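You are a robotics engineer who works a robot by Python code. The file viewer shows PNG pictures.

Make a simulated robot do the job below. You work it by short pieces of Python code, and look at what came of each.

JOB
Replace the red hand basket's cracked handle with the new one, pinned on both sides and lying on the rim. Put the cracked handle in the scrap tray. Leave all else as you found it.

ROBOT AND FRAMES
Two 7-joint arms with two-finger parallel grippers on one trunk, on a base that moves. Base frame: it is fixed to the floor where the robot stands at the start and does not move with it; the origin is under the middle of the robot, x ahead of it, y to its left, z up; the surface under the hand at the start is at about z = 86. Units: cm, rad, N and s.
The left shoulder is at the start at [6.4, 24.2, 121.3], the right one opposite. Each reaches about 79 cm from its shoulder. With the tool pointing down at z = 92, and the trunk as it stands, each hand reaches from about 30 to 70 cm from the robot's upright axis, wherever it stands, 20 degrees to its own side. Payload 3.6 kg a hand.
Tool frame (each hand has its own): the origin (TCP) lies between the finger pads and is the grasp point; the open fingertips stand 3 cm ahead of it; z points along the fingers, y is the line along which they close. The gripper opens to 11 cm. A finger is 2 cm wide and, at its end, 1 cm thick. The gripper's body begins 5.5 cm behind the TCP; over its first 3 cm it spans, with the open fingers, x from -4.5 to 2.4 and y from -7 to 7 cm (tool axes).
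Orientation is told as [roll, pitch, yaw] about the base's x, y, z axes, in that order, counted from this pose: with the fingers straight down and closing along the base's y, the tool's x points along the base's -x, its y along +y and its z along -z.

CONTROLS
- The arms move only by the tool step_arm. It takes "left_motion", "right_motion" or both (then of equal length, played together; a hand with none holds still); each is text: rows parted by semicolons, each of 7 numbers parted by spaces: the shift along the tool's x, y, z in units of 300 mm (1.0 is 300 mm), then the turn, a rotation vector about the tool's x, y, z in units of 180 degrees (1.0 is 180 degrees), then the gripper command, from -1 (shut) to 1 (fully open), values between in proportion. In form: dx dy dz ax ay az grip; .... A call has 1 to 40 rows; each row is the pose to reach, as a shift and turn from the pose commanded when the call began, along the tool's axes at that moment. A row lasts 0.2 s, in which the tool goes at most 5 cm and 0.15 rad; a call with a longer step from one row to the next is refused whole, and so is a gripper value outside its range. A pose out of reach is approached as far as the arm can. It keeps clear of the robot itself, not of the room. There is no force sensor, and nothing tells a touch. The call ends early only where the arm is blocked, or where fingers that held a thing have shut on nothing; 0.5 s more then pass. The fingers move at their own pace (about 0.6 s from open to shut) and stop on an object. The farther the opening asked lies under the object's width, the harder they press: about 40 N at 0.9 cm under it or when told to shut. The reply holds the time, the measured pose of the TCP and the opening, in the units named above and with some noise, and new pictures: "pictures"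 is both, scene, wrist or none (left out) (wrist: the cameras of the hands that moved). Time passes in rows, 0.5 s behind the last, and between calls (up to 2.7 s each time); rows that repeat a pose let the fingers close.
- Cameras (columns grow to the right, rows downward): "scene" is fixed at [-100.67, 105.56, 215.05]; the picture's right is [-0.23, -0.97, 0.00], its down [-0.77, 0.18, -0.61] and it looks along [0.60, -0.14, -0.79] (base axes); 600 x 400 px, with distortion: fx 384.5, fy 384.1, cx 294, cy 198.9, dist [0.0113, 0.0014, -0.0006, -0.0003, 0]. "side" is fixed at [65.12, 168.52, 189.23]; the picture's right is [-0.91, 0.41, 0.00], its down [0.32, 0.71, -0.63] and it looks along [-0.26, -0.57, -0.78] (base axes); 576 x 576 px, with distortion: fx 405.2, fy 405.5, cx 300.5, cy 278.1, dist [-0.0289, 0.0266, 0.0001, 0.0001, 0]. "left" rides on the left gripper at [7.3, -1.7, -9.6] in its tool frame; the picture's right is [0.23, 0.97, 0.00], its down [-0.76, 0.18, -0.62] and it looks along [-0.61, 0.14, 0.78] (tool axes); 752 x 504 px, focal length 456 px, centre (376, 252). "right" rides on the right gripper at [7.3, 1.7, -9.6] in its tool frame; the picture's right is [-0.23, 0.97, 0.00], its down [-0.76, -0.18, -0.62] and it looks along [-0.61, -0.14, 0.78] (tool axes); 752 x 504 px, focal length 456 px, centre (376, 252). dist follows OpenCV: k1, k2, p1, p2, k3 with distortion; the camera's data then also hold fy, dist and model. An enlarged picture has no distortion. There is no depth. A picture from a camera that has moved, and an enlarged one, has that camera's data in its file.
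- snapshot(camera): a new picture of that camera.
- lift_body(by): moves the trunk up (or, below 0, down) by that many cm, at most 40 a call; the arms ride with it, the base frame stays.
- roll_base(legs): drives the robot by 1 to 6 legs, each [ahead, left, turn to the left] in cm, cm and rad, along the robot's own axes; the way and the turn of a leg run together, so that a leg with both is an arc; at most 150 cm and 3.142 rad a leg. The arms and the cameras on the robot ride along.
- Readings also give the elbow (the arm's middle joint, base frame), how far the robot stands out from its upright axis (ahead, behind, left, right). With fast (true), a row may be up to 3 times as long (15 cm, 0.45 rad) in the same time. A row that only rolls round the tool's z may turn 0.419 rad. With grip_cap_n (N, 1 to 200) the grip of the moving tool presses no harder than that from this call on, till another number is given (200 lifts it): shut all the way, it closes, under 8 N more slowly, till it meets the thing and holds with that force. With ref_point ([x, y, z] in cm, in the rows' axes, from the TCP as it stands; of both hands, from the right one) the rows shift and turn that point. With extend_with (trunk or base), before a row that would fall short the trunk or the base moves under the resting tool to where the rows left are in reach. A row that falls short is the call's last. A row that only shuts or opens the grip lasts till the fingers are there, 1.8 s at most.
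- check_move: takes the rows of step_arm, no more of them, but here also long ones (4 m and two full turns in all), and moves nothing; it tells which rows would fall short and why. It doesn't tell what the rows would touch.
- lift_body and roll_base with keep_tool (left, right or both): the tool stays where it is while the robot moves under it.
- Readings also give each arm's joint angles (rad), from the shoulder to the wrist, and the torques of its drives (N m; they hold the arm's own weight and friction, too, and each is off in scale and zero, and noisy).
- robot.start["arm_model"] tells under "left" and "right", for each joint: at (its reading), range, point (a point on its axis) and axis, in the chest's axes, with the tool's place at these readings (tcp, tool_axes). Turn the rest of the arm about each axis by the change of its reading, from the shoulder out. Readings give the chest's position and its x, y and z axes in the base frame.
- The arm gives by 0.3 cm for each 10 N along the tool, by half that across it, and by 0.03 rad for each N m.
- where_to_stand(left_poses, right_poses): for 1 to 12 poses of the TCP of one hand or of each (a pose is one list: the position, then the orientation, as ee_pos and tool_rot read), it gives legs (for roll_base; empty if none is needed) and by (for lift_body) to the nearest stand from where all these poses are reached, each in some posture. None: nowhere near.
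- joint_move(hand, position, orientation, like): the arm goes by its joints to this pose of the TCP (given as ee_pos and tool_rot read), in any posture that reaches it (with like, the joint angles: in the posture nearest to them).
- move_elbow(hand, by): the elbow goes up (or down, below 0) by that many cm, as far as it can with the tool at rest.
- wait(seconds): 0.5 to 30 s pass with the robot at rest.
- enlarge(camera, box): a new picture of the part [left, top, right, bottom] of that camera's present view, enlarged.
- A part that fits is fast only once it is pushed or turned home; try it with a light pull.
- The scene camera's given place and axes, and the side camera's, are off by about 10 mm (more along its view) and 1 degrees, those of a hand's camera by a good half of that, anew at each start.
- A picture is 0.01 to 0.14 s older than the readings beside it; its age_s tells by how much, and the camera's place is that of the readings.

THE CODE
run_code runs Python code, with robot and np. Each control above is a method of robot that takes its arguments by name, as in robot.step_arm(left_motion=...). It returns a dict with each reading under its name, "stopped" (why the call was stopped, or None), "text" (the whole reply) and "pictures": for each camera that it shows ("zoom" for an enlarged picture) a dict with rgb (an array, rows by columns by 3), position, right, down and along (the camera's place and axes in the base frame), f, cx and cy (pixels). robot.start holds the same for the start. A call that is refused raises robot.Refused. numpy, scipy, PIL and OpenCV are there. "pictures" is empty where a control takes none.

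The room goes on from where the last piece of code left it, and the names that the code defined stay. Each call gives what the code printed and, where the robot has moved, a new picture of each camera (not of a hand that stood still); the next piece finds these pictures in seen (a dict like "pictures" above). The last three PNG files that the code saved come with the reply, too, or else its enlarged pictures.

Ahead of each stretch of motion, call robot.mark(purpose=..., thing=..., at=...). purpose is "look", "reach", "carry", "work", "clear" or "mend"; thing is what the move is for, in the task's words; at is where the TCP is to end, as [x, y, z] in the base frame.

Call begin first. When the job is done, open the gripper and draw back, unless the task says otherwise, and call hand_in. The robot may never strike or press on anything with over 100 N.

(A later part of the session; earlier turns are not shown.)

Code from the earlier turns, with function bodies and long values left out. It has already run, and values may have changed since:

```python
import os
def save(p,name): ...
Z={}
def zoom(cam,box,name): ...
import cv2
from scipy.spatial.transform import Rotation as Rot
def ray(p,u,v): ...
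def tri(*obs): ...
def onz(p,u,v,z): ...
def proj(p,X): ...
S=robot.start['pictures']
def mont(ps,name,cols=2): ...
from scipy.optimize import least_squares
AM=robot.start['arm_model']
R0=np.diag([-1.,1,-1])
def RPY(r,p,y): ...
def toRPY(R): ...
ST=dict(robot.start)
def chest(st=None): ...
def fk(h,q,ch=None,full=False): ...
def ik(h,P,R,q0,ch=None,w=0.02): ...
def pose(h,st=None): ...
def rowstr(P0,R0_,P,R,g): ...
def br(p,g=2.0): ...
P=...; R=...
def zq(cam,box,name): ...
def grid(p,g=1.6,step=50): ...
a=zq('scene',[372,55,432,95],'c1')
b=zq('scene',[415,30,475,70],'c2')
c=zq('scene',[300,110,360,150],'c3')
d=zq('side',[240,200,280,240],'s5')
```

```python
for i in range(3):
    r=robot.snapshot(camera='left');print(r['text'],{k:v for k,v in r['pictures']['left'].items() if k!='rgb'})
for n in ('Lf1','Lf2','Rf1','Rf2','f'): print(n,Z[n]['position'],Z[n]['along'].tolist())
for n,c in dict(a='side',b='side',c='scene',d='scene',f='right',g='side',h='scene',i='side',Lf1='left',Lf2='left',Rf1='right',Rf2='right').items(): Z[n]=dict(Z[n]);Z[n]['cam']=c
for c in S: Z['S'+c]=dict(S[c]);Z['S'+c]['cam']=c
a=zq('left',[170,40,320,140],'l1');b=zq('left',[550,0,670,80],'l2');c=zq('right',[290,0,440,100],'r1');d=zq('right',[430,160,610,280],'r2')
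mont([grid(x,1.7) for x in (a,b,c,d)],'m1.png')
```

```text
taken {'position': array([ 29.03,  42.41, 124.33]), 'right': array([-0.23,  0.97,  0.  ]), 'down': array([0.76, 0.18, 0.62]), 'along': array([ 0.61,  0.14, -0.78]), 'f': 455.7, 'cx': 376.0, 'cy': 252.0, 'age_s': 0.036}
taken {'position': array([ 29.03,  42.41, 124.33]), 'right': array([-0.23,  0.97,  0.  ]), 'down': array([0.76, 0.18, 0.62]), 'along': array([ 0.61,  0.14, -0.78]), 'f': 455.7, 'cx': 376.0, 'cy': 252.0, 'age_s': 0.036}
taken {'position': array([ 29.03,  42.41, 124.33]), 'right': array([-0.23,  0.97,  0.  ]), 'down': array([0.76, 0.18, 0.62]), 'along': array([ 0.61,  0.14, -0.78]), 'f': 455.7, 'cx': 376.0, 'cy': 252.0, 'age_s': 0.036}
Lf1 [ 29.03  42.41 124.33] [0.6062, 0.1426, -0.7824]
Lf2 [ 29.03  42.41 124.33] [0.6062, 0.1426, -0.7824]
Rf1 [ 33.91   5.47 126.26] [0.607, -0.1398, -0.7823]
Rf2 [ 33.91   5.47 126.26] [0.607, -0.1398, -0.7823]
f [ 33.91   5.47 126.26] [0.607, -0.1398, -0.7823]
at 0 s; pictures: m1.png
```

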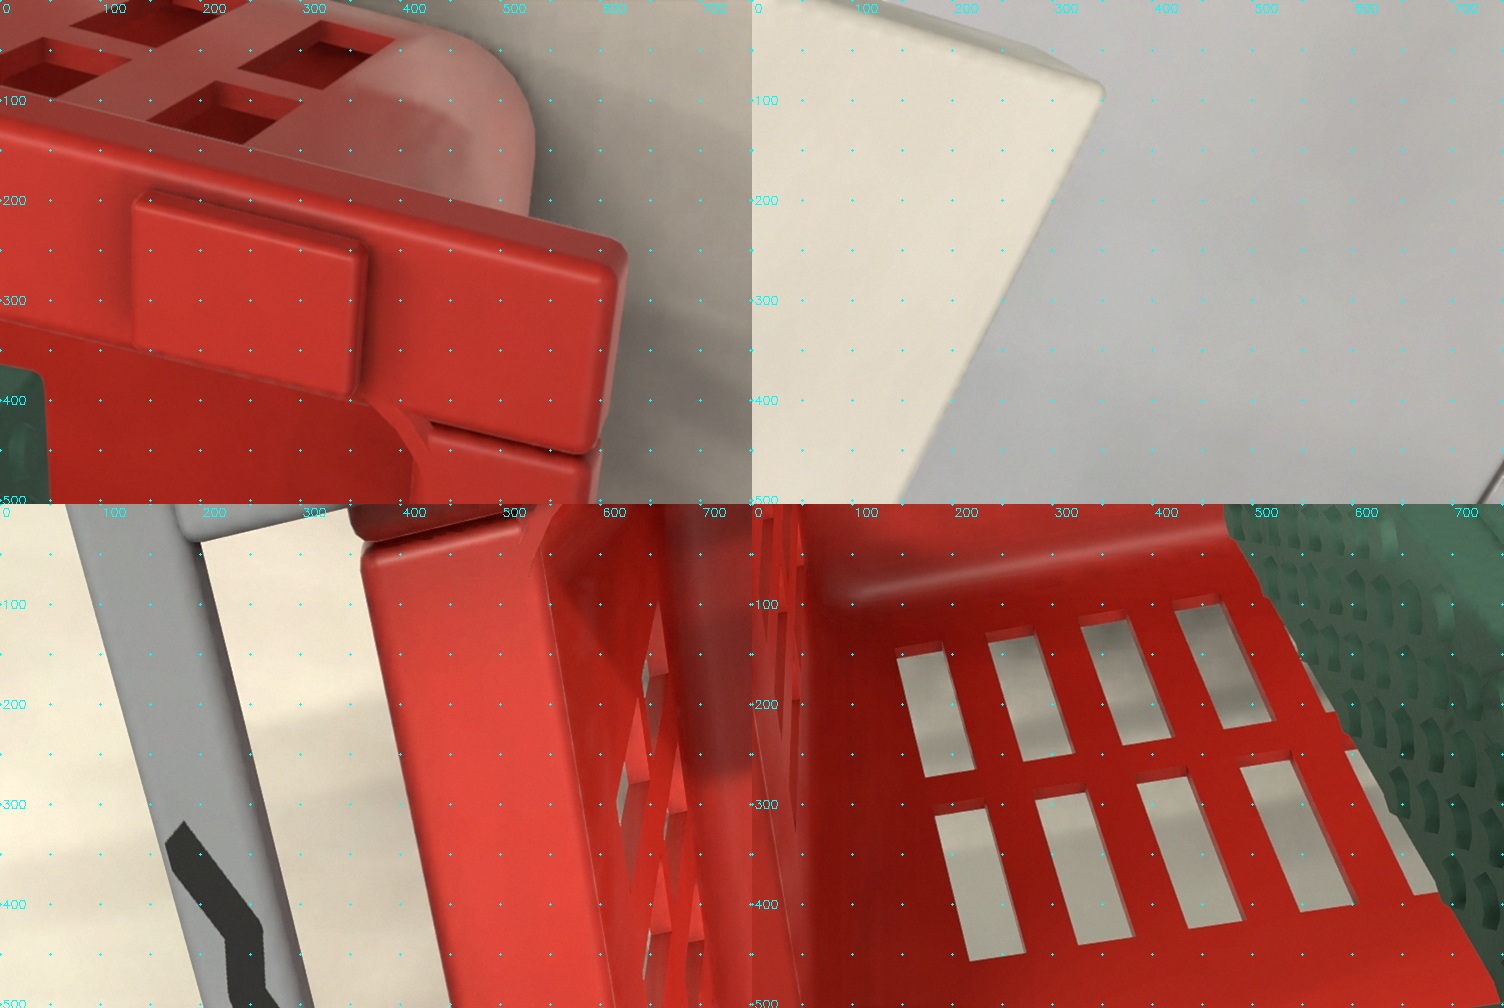

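```python
def camR(p): 
    M=np.array([p['right'],p['down'],p['along']],float).T;U,_,V=np.linalg.svd(M);return U@V
MT={}
for h,sg in (('left',-1),('right',1)):
    P,R=pose(h,robot.start);MT[h]=(np.array([7.11,sg*1.6,-9.58]),R.T@camR(S[h]))
CAL={c:np.zeros(6) for c in ('scene','side','left','right')}
def cp(p,cal=None):
    d=(cal or CAL)[p['cam']];R=camR(p);q=dict(p)
    q['position']=np.array(p['position'])+R@d[:3];R2=R@cv2.Rodrigues(d[3:])[0]
    q['right'],q['down'],q['along']=R2.T;return q
def tp(p,cal=None):
    q=dict(p);t,R=MT[p['cam']];q['position']=t;q['right'],q['down'],q['along']=R.T;return cp(q,cal)
def W(h,x,st=None):
    P,R=pose(h,st);return P+R@np.array(x,float)
s0=robot.start
TOOLOBS=[('Lf1',(1,-5.5,3),358,48),('Lf1',(-1,-5.5,3),366,170),('Lf2',(1,5.5,3),367,28),('Lf2',(-1,5.5,3),313,126),
 ('Rf1',(1,-5.5,3),468,32),('Rf1',(-1,-5.5,3),535,151),('Rf2',(1,5.5,3),227,49),('Rf2',(-1,5.5,3),228,202)]
# points on the pads' long edges (x,y fixed)
LINEOBS=[('Lf1',(-1,-5.5),150,488),('Lf2',(-1,5.5),453,457),('Rf1',(-1,-5.5),390,452),('Rf2',(-1,5.5),393,484)]
FIX=[('s1',W('left',(-1,-5.5,3),s0),264,161),('s1',W('left',(1,-5.5,3),s0),326,148),('s1',W('left',(0,6.3,3),s0),417,360),
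 ('s3',W('right',(-1,-5.5,3),s0),167,319),('s3',W('right',(0,6.3,3),s0),306,505),
 ('c2',W('right',(1,5.5,3),s0),165,312),('c2',W('right',(1,-5.5,3),s0),385,281),('c2',W('right',(-1,-5.5,3),s0),367,261),('c1',W('left',(1,-5.5,3),s0),26,244)]
PTS={'tablecorner':[('c3',240,237),('s5',318,288),('l2',354,92)],
 'rimNL':[('s1',317,452),('l1',620,265)],
 'padNL':[('s1',288,400),('l1',367,246)],
 'padNLi':[('s1',245,408),('l1',353,400)],
 'slotR_top':[('c1',353,118),('r2',218,457)],
 'slotR4_top':[('c1',225,133),('r2',606,400)],
 'slotR_bot':[('c1',321,287),('r2',142,144)],
 'shortslot_top':[('c1',440,157),('s2',109,260)],
 'shortslot4_top':[('c1',489,226),('s2',268,228)],
 'fartip':[('a',335,251),('c',140,191)],
 'farhead':[('a',190,279),('c',118,155)],
 'farcorner':[('g',108,164),('c',498,140)],
 'crack1':[('d',498,149),('r1',175,329)],
 'gripN':[('s2',355,18),('d',455,104),('f',592,247)],
 'gripF':[('s2',99,64),('c',552,214),('f',645,466)],
 'orangeFR':[('i',55,277),('c2',450,142)],
 'orangeFL':[('i',65,374),('c',406,96)],
 'orangeNL':[('a',232,203),('f',518,402)],
 'neareye':[('b',260,303),('d',121,236)],
 'fareye':[('a',290,262),('c',132,180)],
}
SIG={'side':0.35,'scene':0.35,'left':1.0,'right':1.0};F0={'side':405,'scene':384.5,'left':455.7,'right':455.7}
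def sg(p): return SIG[p['cam']]*p['f']/F0[p['cam']]
def BA(verbose=True):
    global XP
    cams=list(CAL);names=list(PTS)
    X0=np.array([tri(*[(cp(Z[n]),u,v) for n,u,v in PTS[k]])[0] for k in names])
    x0=np.r_[np.concatenate([CAL[c] for c in cams]),X0.ravel()]
    lab=[]
    def f(x):
        cal={c:x[6*i:6*i+6] for i,c in enumerate(cams)};X=x[24:].reshape(-1,3);r=[];lab.clear();C={}
        def g(n):
            if n not in C: C[n]=cp(Z[n],cal)
            return C[n]
        for n,Xt,u,v in TOOLOBS: r.append((proj(tp(Z[n],cal),Xt)-(u,v))/sg(Z[n]));lab.append(('tool',n))
        for n,(a,b),u,v in LINEOBS:
            q=tp(Z[n],cal);p1=proj(q,(a,b,3));p2=proj(q,(a,b,-2));d=(p2-p1)/np.linalg.norm(p2-p1);e=np.array([u,v])-p1
            r.append(np.array([e[0]*d[1]-e[1]*d[0],0])/sg(Z[n])/1.5);lab.append(('line',n))
        for n,Xw,u,v in FIX: r.append((proj(g(n),Xw)-(u,v))/sg(Z[n]));lab.append(('fix',n))
        for k,Xk in zip(names,X):
            for n,u,v in PTS[k]: r.append((proj(g(n),Xk)-(u,v))/sg(Z[n])/(1.5 if Z[n]['cam'] in MT else 1));lab.append((k,n))
        pr=[]
        for c in cams:
            s=np.array([1,1,1.5,.017,.017,.017])*(0.55 if c in MT else 1);pr.append(cal[c]/s)
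        return np.r_[np.concatenate(r),np.concatenate(pr)]
    s=least_squares(f,x0,loss='soft_l1',x_scale='jac');r=f(s.x)
    for i,c in enumerate(cams): CAL[c]=s.x[6*i:6*i+6];print(c,CAL[c][:3],np.degrees(CAL[c][3:]))
    XP=dict(zip(names,s.x[24:].reshape(-1,3)))
    for l,e in zip(lab,r[:2*len(lab)].reshape(-1,2)):
        if np.linalg.norm(e)>1.5: print('  res',l,e)
    if verbose:
        for k in names: print(k,XP[k])
BA()
```

```text
scene [ 0.09 -0.08 -0.71] [-0.18 -0.56 -0.58]
side [-0.13 -0.52  0.41] [-0.06 -0.1  -0.62]
left [ 0.07 -0.16  1.  ] [-0.07 -0.18  0.04]
right [0.55 0.29 0.13] [-0.14 -0.35 -0.15]
  res ('tool', 'Lf1') [ 0.85 -3.31]
  res ('tool', 'Lf1') [-0.38  1.63]
  res ('tool', 'Lf2') [ 0.68 -1.99]
  res ('tool', 'Lf2') [-1.72  1.4 ]
  res ('tool', 'Rf1') [-0.64 -1.68]
  res ('gripN', 's2') [-3.3  -0.51]
  res ('orangeNL', 'f') [-0.22  5.78]
tablecorner [32.76 60.88 85.96]
rimNL [ 37.39  40.56 102.82]
padNL [ 37.51  38.44 103.43]
padNLi [ 38.93  38.4  103.48]
slotR_top [60.3   8.74 97.77]
slotR4_top [60.26 16.05 98.01]
slotR_bot [58.97  8.79 88.12]
shortslot_top [56.07  5.61 97.82]
shortslot4_top [49.76  5.69 97.82]
fartip [ 60.52  21.85 103.88]
farhead [ 63.98  21.7  103.86]
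farcorner [ 60.96   1.89 103.92]
crack1 [ 40.1    2.02 104.28]
gripN [ 44.54   2.23 103.9 ]
gripF [ 54.2    1.88 103.79]
orangeFR [ 88.18 -39.22  88.07]
orangeFL [89.2  -9.14 88.18]
orangeNL [61.84 -7.91 88.5 ]
neareye [ 37.82  22.55 104.05]
fareye [ 61.62  21.85 103.85]
at 0 s; pictures: none, as the robot has not moved
```

```python
from scipy.spatial.transform import Slerp
CMD={};GAP={'left':11.,'right':11.}
for h in ('left','right'):
    P,R=pose(h);CMD[h]=(P,RPY(0,0,0))
def dense(h,wps,blend=2.5):
    pts=[(CMD[h][0],CMD[h][1],GAP[h])]+[(np.array(w[0],float),w[1],w[2]) for w in wps]
    L=[max(np.linalg.norm(b[0]-a[0]),Rot.from_matrix(a[1].T@b[1]).magnitude()*31,abs(b[2]-a[2])*.3,1e-2) for a,b in zip(pts,pts[1:])]
    s=np.r_[0,np.cumsum(L)]
    Q=[Rot.from_matrix(p[1]).as_quat() for p in pts]
    for i in range(1,len(Q)):
        if Q[i]@Q[i-1]<0:Q[i]=-Q[i]
    sl=Slerp(s,Rot.from_quat(Q));Pp=np.array([np.r_[p[0],p[2]] for p in pts])
    def at(t):
        w=min(blend,t,s[-1]-t);ts=np.clip(t+np.linspace(-w,w,9),0,s[-1])
        v=np.array([np.interp(ts,s,Pp[:,i]).mean() for i in range(4)])
        return v[:3],sl(ts).mean().as_matrix(),v[3]
    return at,s[-1]
def prof(n):
    k=min(3,max(1,n//3));v=np.minimum(1,np.minimum(np.arange(1,n+1),np.arange(n,0,-1))/(k+0.5));return np.cumsum(v)/v.sum()
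def plan(v=4.4,n=None,blend=2.5,**hw):
    D={h:dense(h,w,blend) for h,w in hw.items()}
    if n is None:
        Lm=max(d[1] for d in D.values());n=1
        while np.diff(np.r_[0,prof(n)]).max()*Lm>v:n+=1
    return {h:[d[0](min(t*d[1],d[1])) for t in prof(n)] for h,d in D.items()}
def motions(pl): return {h+'_motion':';'.join(rowstr(*CMD[h],P,R,np.clip(g/5.5-1,-1,1)) for P,R,g in rows) for h,rows in pl.items()}
def check(pl):
    print(len(next(iter(pl.values()))),'rows:',robot.check_move(**motions(pl))['text'])
LOG=[]
def upd(r):
    for k in r:
        if k!='pictures': ST[k]=r[k]
    LOG.append(dict(ST))
def go(pl,**kw):
    r=robot.step_arm(**motions(pl),**kw);upd(r)
    if r['stopped']: print('STOPPED',r['text'])
    for h,rows in pl.items():
        CMD[h]=(rows[-1][0],rows[-1][1]);GAP[h]=rows[-1][2]
    show();return r
def show():
    for h in ('left','right'):
        P,R=pose(h);print(h,'at',P,'err',P-CMD[h][0],'roterr(deg)',np.degrees(Rot.from_matrix(R@CMD[h][1].T).as_rotvec()),'gap',ST[h+'_finger_gap'],'\n   q',np.array(ST[h+'_joint angles']),'tau',np.array(ST[h+'_joint torques']),'elbow',ST[h+'_elbow'])
    print('chest',ST['chest position'],'t',ST['clock'])
def Rz(a): return Rot.from_euler('z',a).as_matrix()
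def Rx(a): return Rot.from_euler('x',a).as_matrix()
def Ry(a): return Rot.from_euler('y',a).as_matrix()
YAW=-0.028
RLf=Rz(YAW)@Ry(-0.25)@R0
RRs=Rz(YAW)@Rx(0.6)@Rz(-np.pi/2)@R0
print(RRs,RLf)
PRs=np.array([37.6,13.5,103.9]);PLf=np.array([64.05,21.75,103.86])-2*RLf[:,2]
pl=plan(left=[(PLf+[0,0,5],RLf,5)],right=[(PRs+[0,-1,6.5],RRs,6)])
check(pl)
for h in pl:
    q=np.array(ST[h+'_joint angles'])
    for P,R,g in pl[h]: q,e,m=ik(h,P,R,q)
    print(h,q,e,m,fk(h,q,full=True)[2][3])
```

```text
[[ 0.02  1.    0.02]
 [ 0.83 -0.03  0.56]
 [ 0.56  0.   -0.83]] [[-0.97  0.03  0.25]
 [ 0.03  1.   -0.01]
 [-0.25  0.   -0.97]]
15 rows: every row is in reach
left [ 1.36  0.26 -0.53  1.18  1.71 -2.61  1.44] 6.394867798277211e-06 0.2549454238775257 [ 36.02  30.78 113.79]
right [ 1.7   0.18 -1.43  1.86 -1.98  1.31 -0.21] 2.0874707079600564e-06 0.5806335234042691 [ 37.57 -26.89 122.05]
at 0 s; pictures: scene, side
```

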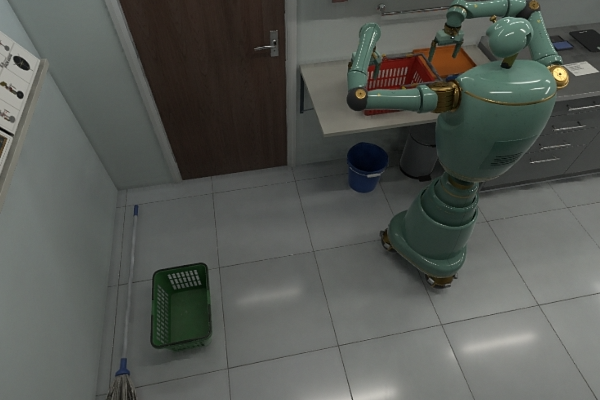

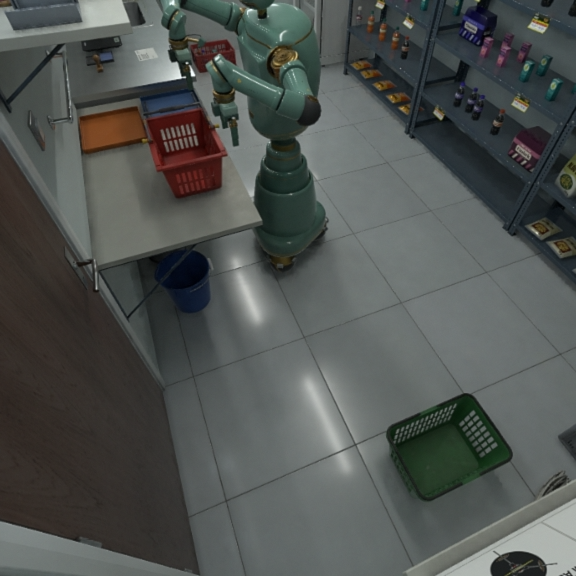

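```python
robot.mark(purpose='reach',thing='far pin of the cracked handle, and the basket rim to steady it',at=list(map(float,pl['left'][-1][0])))
r=go(pl)
```

```text
left at [ 63.5   21.61 110.91] err [-0.06 -0.15  0.11] roterr(deg) [-0.21  0.29  0.06] gap 5.11 
   q [ 1.54  0.44 -0.98  1.18  1.87 -2.23  1.35] tau [16.52  0.23  4.9   3.47 -0.04 -0.02  0.02] elbow [35.47, 35.24, 118.56]
right at [ 37.68  12.32 110.48] err [ 0.08 -0.18  0.08] roterr(deg) [-0.11  0.14  0.26] gap 5.99 
   q [ 1.73  0.18 -1.45  1.86 -1.95  1.29 -0.21] tau [15.34  1.47  5.54 -1.52 -0.09 -0.3   0.02] elbow [37.5, -27.2, 122.74]
chest [4.47, 0.02, 121.63] t 4.0
at 4 s; pictures: scene, right, left, side
```

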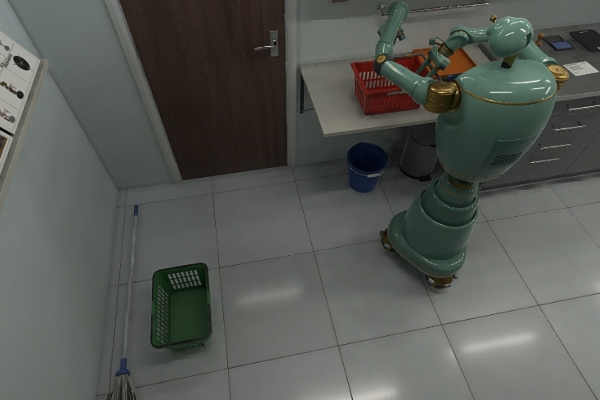

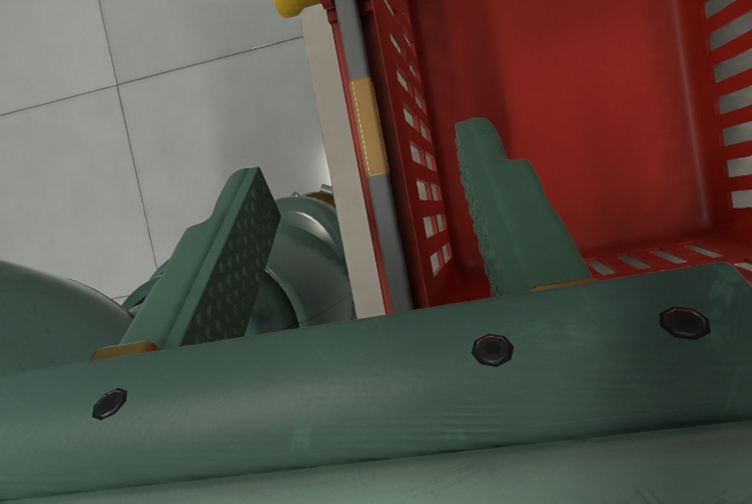

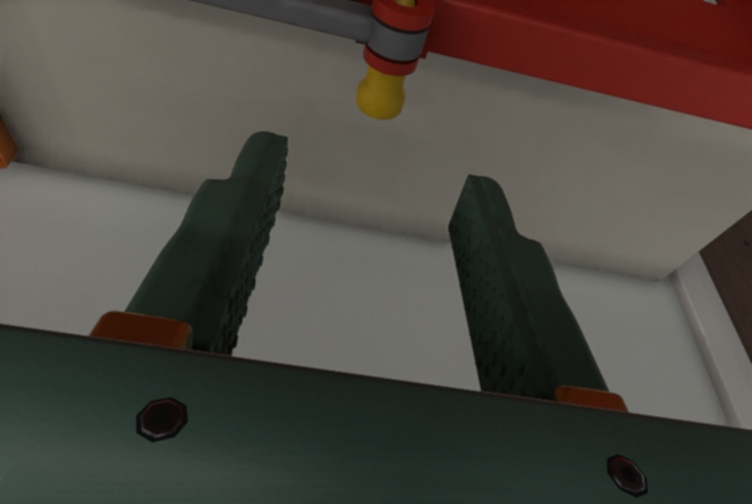

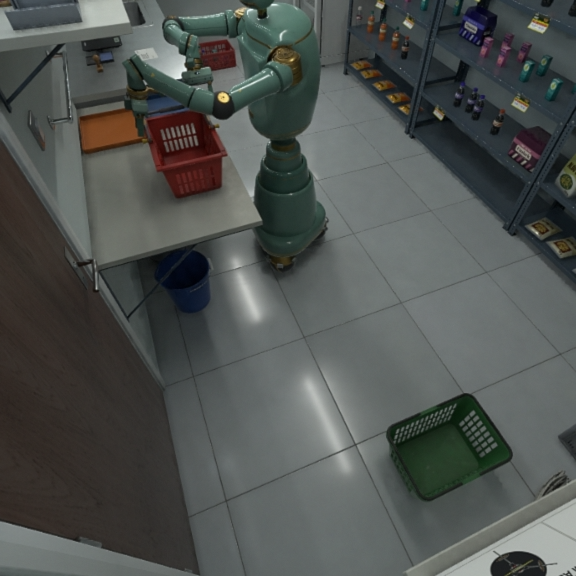

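```python
s1=dict(ST)
for h in ('left','right'):
    P,R=pose(h);p=seen[h];Pk,Rk=fk(h,ST[h+'_joint angles'])
    print(R.T@(p['position']-P),Rot.from_matrix((R.T@camR(p)).T@MT[h][1]).as_rotvec()*57.3,'| cmd',CMD[h][1].T@(p['position']-CMD[h][0]),Rot.from_matrix((CMD[h][1].T@camR(p)).T@MT[h][1]).as_rotvec()*57.3,'| fk',Rk.T@(p['position']-Pk),Rot.from_matrix((Rk.T@camR(p)).T@MT[h][1]).as_rotvec()*57.3)
a=zq('left',[290,0,490,134],'l3');b=zq('left',[250,110,520,290],'l4');c=zq('right',[220,0,520,200],'r3');d=zq('side',[120,105,175,160],'s6')
mont([grid(x,1.8) for x in (a,b,c,d)],'m1.png')
for k in ('farhead','fartip','fareye'): print(k,proj(cp(a),XP[k]))
for y in (-1,1):
    for x in (-1,1): print(x,y,proj(tp(b),(x,y*2.55,3)),proj(tp(c),(x,y*3,3)),proj(cp(d),W('left',(x,y*2.55,3))))
for y in (12,17,22): print(proj(cp(c),(37.82+(y-22.55)*.028,y,104.4)))
```

```text
[ 7.17 -1.57 -9.43] [ 0.04 -0.08 -0.09] | cmd [ 7.14 -1.7  -9.6 ] [-0.29 -0.05  0.08] | fk [ 7.19 -1.56 -9.39] [-0.02 -0.15 -0.05]
[ 7.42  1.57 -9.62] [-0.17  0.12 -0.1 ] | cmd [ 7.35  1.69 -9.77] [0.   0.21 0.15] | fk [ 7.29  1.72 -9.49] [-0.01  0.19  0.01]
farhead [352.62 370.31]
fartip [465.51 -17.18]
fareye [431.16 121.8 ]
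-1 -1 [ 92.06 239.84] [157.13 543.76] [164.92 239.04]
1 -1 [112.5  68.9] [100.13 412.66] [224.91 240.54]
-1 1 [544.7  327.36] [605.85 455.76] [185.89 313.72]
1 1 [606.06 173.7 ] [586.39 307.88] [246.96 314.82]
[417.07 599.02]
[359.33 284.67]
[299.6  -40.42]
at 4 s; pictures: m1.png
```

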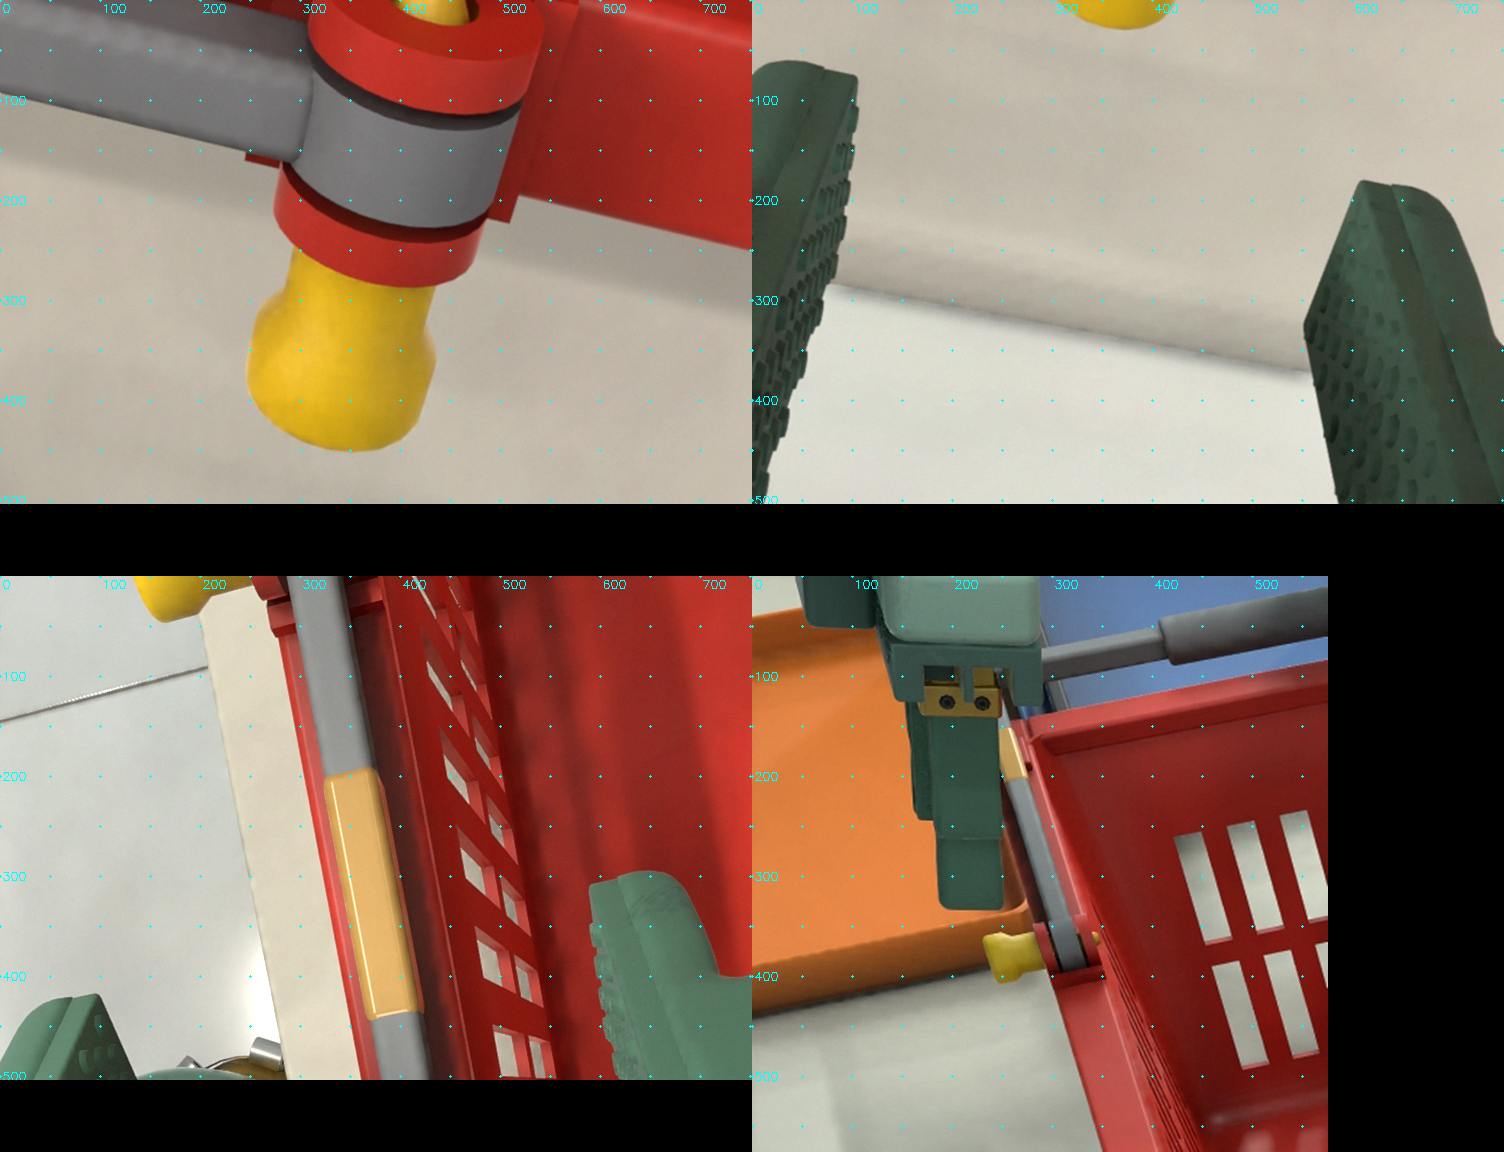

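```python
for h,s_ in (('left',-1),('right',1)):
    t=np.array([7.27,s_*1.68,-9.58]);al=np.array([-0.6066,-s_*0.1412,0.7823]);al/=np.linalg.norm(al);ri=np.array([al[1],-al[0],0]);ri/=np.linalg.norm(ri)
    Rm=np.array([ri,np.cross(al,ri),al]).T;print(Rot.from_matrix(Rm.T@MT[h][1]).as_rotvec()*57.3);MT[h]=(t,Rm)
def best(h,st,p):
    P1,R1=pose(h,st);P2,R2=fk(h,st[h+'_joint angles'],chest(st));R3=camR(p)@MT[h][1].T
    R=Rot.from_matrix([R1,R2,R3]).mean(weights=[1,2,1]).as_matrix();P3=np.array(p['position'])-R@MT[h][0]
    return (P1+2*P2+P3)/4,R
def fixpose(p,st):
    h=p['cam']
    if h in MT and 'tool' not in p:
        P,R=best(h,st,p);p['tool']=(P,R);p['position']=P+R@MT[h][0];p['right'],p['down'],p['along']=(R@MT[h][1]).T
    return p
for n,p in Z.items():
    if 'cam' in p: fixpose(p,s1 if n in('l3','l4','r3') else s0)
def zq(cam,box,name):
    r=robot.enlarge(camera=cam,box=[int(round(b)) for b in box]); p=dict(r['pictures']['zoom']); p['cam']=cam; Z[name]=fixpose(p,ST); return p
def snap(cam,name):
    p=dict(robot.snapshot(camera=cam)['pictures'][cam]);p['cam']=cam;Z[name]=fixpose(p,ST);return p
def WT(n,x): P,R=Z[n]['tool'];return P+R@np.array(x,float)
FIX=[('s1',WT('l1',(-1,-5.5,3)),264,161),('s1',WT('l1',(1,-5.5,3)),326,148),('s1',WT('l1',(0,6.3,3)),417,360),
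 ('s3',WT('r1',(-1,-5.5,3)),167,319),('s3',WT('r1',(0,6.3,3)),306,505),
 ('c2',WT('r1',(1,5.5,3)),165,312),('c2',WT('r1',(1,-5.5,3)),385,281),('c2',WT('r1',(-1,-5.5,3)),367,261),('c1',WT('l1',(1,-5.5,3)),26,244),
 ('s6',WT('l3',(-1,-2.55,3)),164,243),('s6',WT('l3',(0,3.3,3)),220,333)]
TOOLOBS+=[('l4',(1,-2.53,3),105,75),('l4',(1,2.53,3),611,180),('l4',(-1,2.53,3),552,324),('r3',(1,-3,3),99,417),('r3',(1,3,3),589,309)]
PTS['farhead'].append(('l3',342,366));PTS['fareye'].append(('l3',405,135))
BA()
def cyl(c,ax,prof_,n=48):
    ax=np.array(ax,float)/np.linalg.norm(ax);u=np.cross(ax,[0,0,1]);u/=np.linalg.norm(u);v=np.cross(ax,u);a=np.linspace(0,2*np.pi,n)
    return [np.array(c)+ax*s+r*(np.outer(np.cos(a),u)+np.outer(np.sin(a),v)) for s,r in prof_]
def projN(p,X):
    d=np.array(X)-p['position'];z=d@p['along'];return np.c_[p['cx']+p['f']*(d@p['right'])/z,p['cy']+p['f']*(d@p['down'])/z]
def draw(im,p,curves,col=(0,255,255)):
    for c in curves: cv2.polylines(im,[np.round((projN(p,c)-.5)*8).astype(np.int32)],False,col,1,cv2.LINE_AA,3)
    return im
def img(p,g=1.8): return np.ascontiguousarray(br(p,g).astype('uint8'))
AX=Rz(YAW)@[1,0,0]
LUG=[(-1.05,1),(-.6,1),(-.45,1),(.45,1),(.6,1),(1.05,1)]
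PIN=[(-1.4,.18),(-1.05,.3),(1.05,.3),(1.05,.7),(1.95,.7),(2.3,.95),(2.85,.95),(3.0,.8)]
mont([draw(draw(img(Z[n]),cp(Z[n]),cyl(XP[k],s_*AX,LUG)),cp(Z[n]),cyl(XP[k],s_*AX,PIN),(0,0,255)) for n,k,s_ in (('l3','fareye',1),('a','fareye',1),('c','fareye',1),('b','neareye',-1))],'m1.png')
```

```text
[-0.04 -0.04 -0.02]
[-0.    0.12 -0.03]
scene [-0.25  0.21 -0.59] [-0.06 -0.46 -0.54]
side [ 0.06 -0.49  0.37] [-0.07 -0.23 -0.48]
left [ 0.14 -0.06  1.15] [-0.07 -0.4   0.07]
right [0.52 0.37 0.25] [-0.31 -0.27 -0.09]
  res ('tool', 'Lf1') [ 0.5  -1.73]
  res ('tool', 'Lf1') [-0.5   3.22]
  res ('tool', 'Lf2') [ 1.74 -0.9 ]
  res ('tool', 'Lf2') [-0.71  2.65]
  res ('tool', 'l4') [ 3.29 -0.64]
  res ('tool', 'l4') [-1.9  -1.23]
  res ('tool', 'l4') [-2.65  2.39]
  res ('gripN', 's2') [-3.04 -0.6 ]
  res ('orangeNL', 'f') [-0.22  6.18]
  res ('fareye', 'a') [-1.55  0.02]
tablecorner [32.87 60.83 85.98]
rimNL [ 37.41  40.54 102.88]
padNL [ 37.53  38.43 103.49]
padNLi [ 38.95  38.38 103.55]
slotR_top [60.26  8.66 97.96]
slotR4_top [60.24 15.96 98.18]
slotR_bot [58.95  8.7  88.31]
shortslot_top [56.1   5.5  97.96]
shortslot4_top [49.79  5.59 97.94]
fartip [ 60.55  21.75 104.01]
farhead [ 64.03  21.54 103.97]
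farcorner [ 60.98   1.77 104.07]
crack1 [ 40.06   1.97 104.43]
gripN [ 44.51   2.17 104.03]
gripF [ 54.2    1.8  103.93]
orangeFR [ 88.25 -39.49  88.3 ]
orangeFL [89.29 -9.37 88.37]
orangeNL [61.9  -8.   88.68]
neareye [ 37.84  22.5  104.14]
fareye [ 61.83  21.62 103.94]
at 4 s; pictures: m1.png
```

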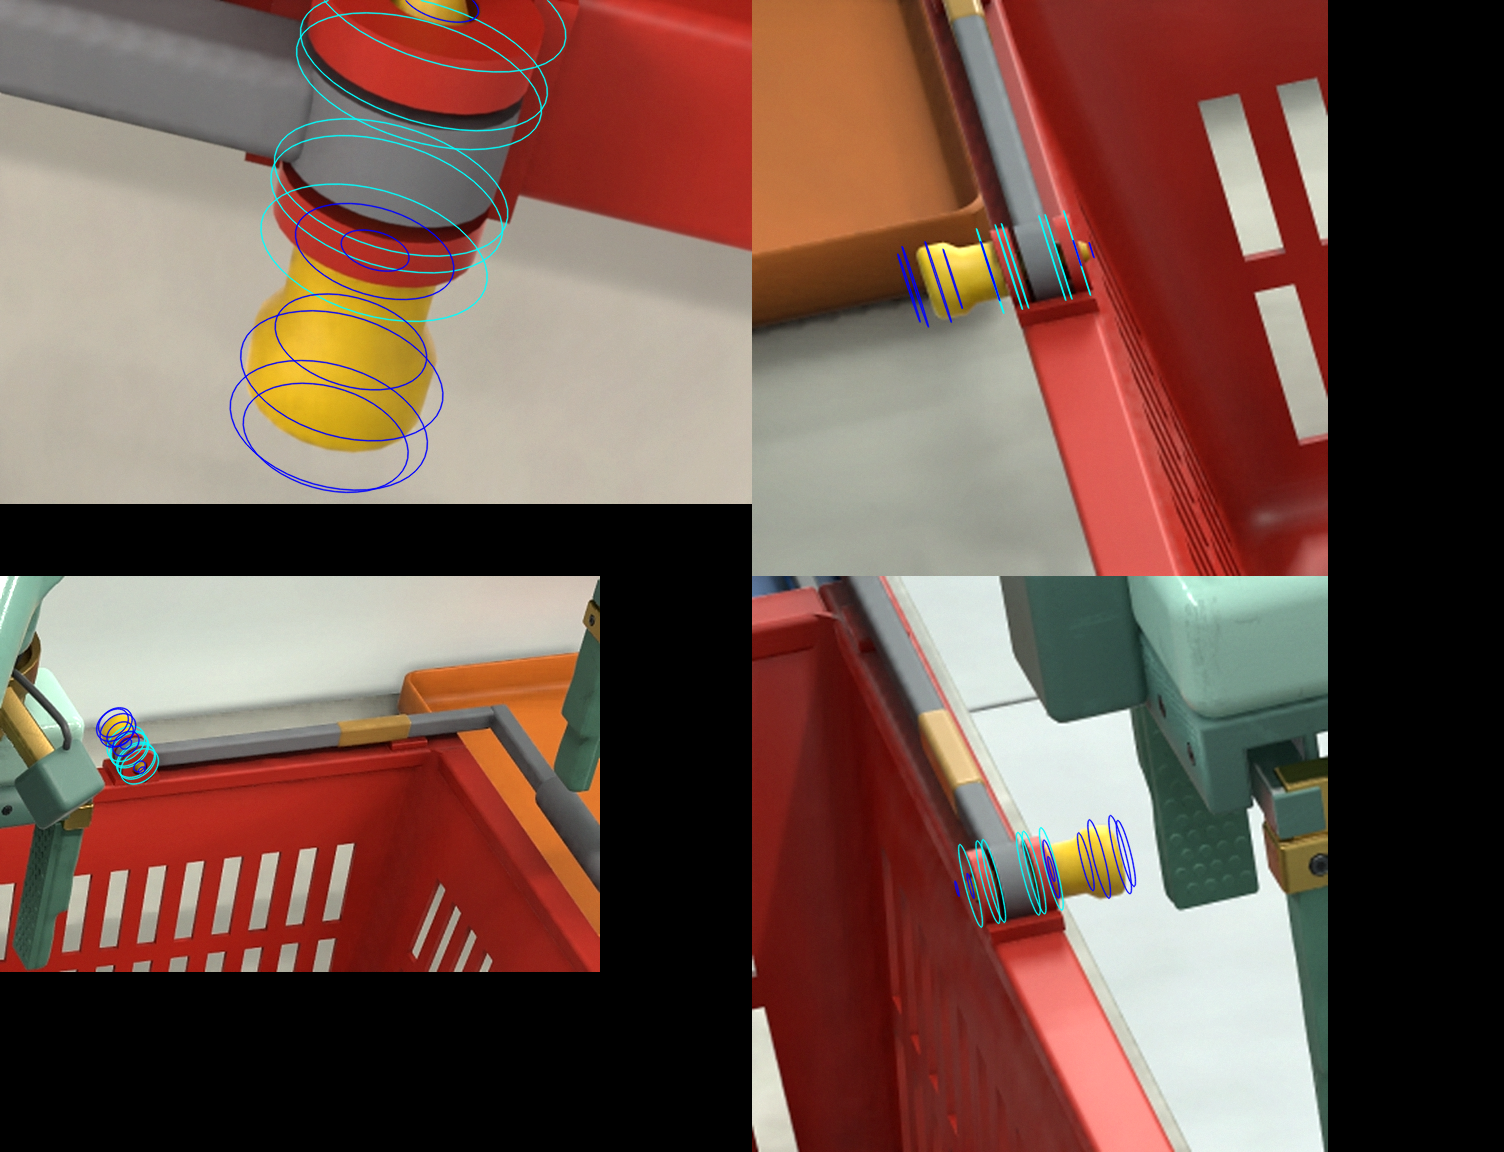

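```python
p=cp(Z['r3'])
for uv in ((287,80),(362,480),(395,100),(468,490)): print(onz(p,*uv,102.85))
print(onz(p,351,197,104.55),onz(p,395,440,104.55))
YAW=-0.034;AX=Rz(YAW)@[1,0,0];AY=Rz(YAW)@[0,1,0]
RLf=Rz(YAW)@Ry(-0.25)@R0;RRs=Rz(YAW)@Rx(0.6)@Rz(-np.pi/2)@R0
xr=(onz(p,362,480,102.85)[0]+onz(p,468,490,102.85)[0])/2+0.07;print(xr)
assert abs(xr-37.65)<0.35
PRs=np.array([xr,13.5,104.3]);HF=np.array([64.08,21.55,103.95]);PLf=HF-1.9*RLf[:,2]
pl=plan(v=2.5,left=[(PLf,RLf,3.4)],right=[(PRs,RRs,4)])
robot.mark(purpose='reach',thing='far pin and basket rim',at=list(map(float,PLf)))
r=go(pl)
LUG=[(-1.0,.92),(-.58,.92),(-.45,.92),(.45,.92),(.58,.92),(1.0,.92)]
PIN=[(-1.4,.18),(-1.0,.3),(1.0,.3),(1.0,.68),(1.8,.68),(2.15,.9),(2.65,.9),(2.8,.75)]
EF=HF-2.4*AX
a=zq('left',[250,20,550,220],'l5');b=zq('right',[220,60,580,300],'r5');c=zq('side',[120,115,175,170],'s7');d=zq('side',[180,85,240,145],'s8')
mont([draw(draw(grid(a),cp(a),cyl(EF,AX,LUG)),cp(a),cyl(EF,AX,PIN),(0,0,255)),grid(b),grid(c),grid(d)],'m1.png')
```

```text
[ 36.99  20.7  102.85]
[ 36.81  13.93 102.85]
[ 38.69  19.91 102.85]
[ 38.55  13.37 102.85]
[ 37.82  18.04 104.55] [ 37.7   14.29 104.55]
37.746477219872965
left at [ 63.58  21.58 105.78] err [-0.03  0.01 -0.01] roterr(deg) [ 0.05 -0.17 -0.04] gap 3.41 
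   q [ 1.43  0.45 -0.98  1.23  1.75 -2.12  1.28] tau [15.99  0.75  5.11  3.76 -0.09  0.01  0.04] elbow [35.16, 35.48, 115.5]
right at [ 37.64  13.39 104.4 ] err [-0.11 -0.11  0.1 ] roterr(deg) [-0.23 -0.13  0.12] gap 3.99 
   q [ 1.62  0.16 -1.54  1.84 -2.06  1.2  -0.16] tau [15.11  1.13  5.45 -0.3  -0.15 -0.35  0.02] elbow [37.85, -26.19, 119.33]
chest [4.47, 0.01, 121.64] t 5.3
at 5 s; pictures: scene, right, left, side, m1.png
```

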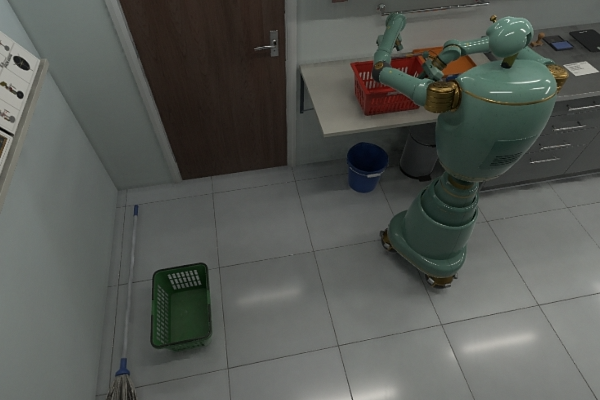

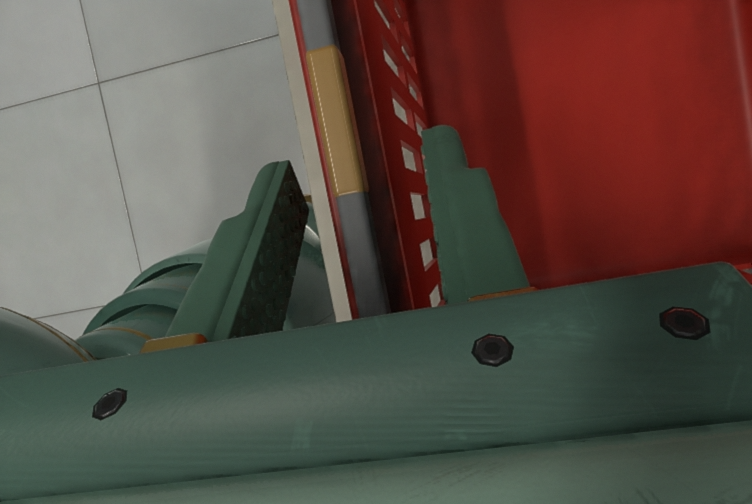

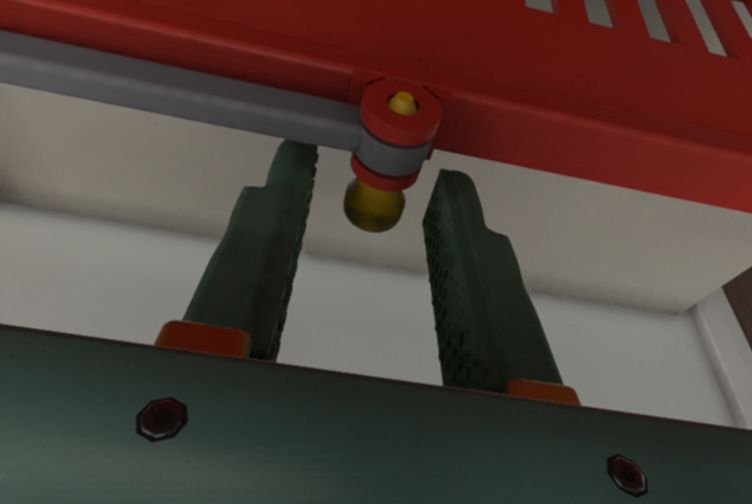

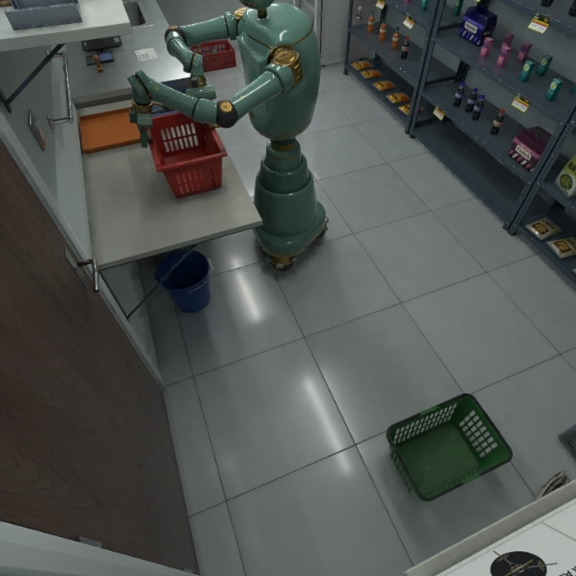

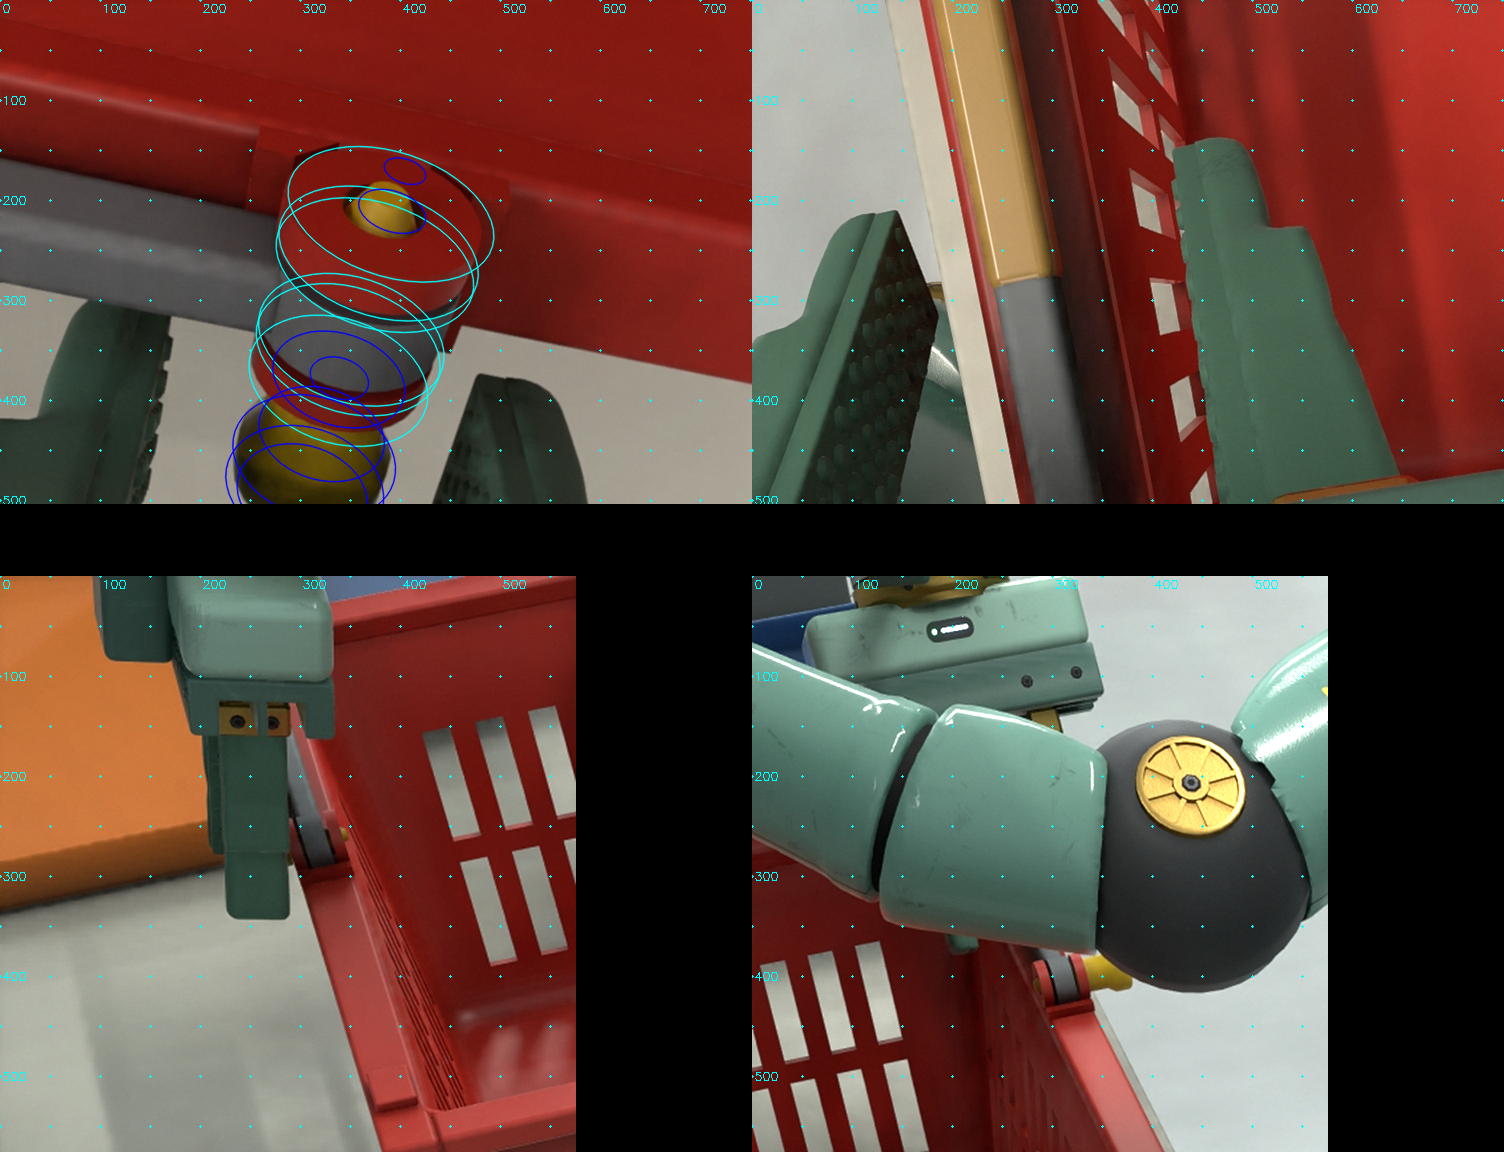

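```python
snap('left','Lfar_open');zq('left',[300,60,480,240],'Lfar_open_z');zq('side',[135,125,235,200],'bask0')
robot.mark(purpose='reach',thing='far pin and basket rim',at=list(map(float,PLf)))
r=go({'left':[(PLf,RLf,0)],'right':[(PRs,RRs,0)]})
a=zq('left',[300,60,480,240],'Lfar_shut_z');b=zq('side',[135,125,235,200],'bask1')
mont([grid(Z['Lfar_open_z']),grid(a),grid(Z['bask0']),grid(b)],'m1.png')
```

```text
left at [ 63.55  21.62 105.8 ] err [-0.06  0.05  0.01] roterr(deg) [ 0.05 -0.17 -0.04] gap 1.47 
   q [ 1.43  0.45 -0.98  1.23  1.75 -2.12  1.29] tau [16.1   0.    5.26  3.6  -0.02  0.   -0.01] elbow [34.82, 35.95, 115.21]
right at [ 37.67  13.39 104.43] err [-0.08 -0.11  0.13] roterr(deg) [-0.23 -0.04  0.19] gap 1.88 
   q [ 1.62  0.16 -1.54  1.84 -2.06  1.2  -0.16] tau [15.38  0.91  5.83 -1.26 -0.29 -0.48  0.05] elbow [37.85, -26.19, 119.33]
chest [4.47, 0.02, 121.63] t 5.8
at 6 s; pictures: scene, right, left, side, m1.png
```

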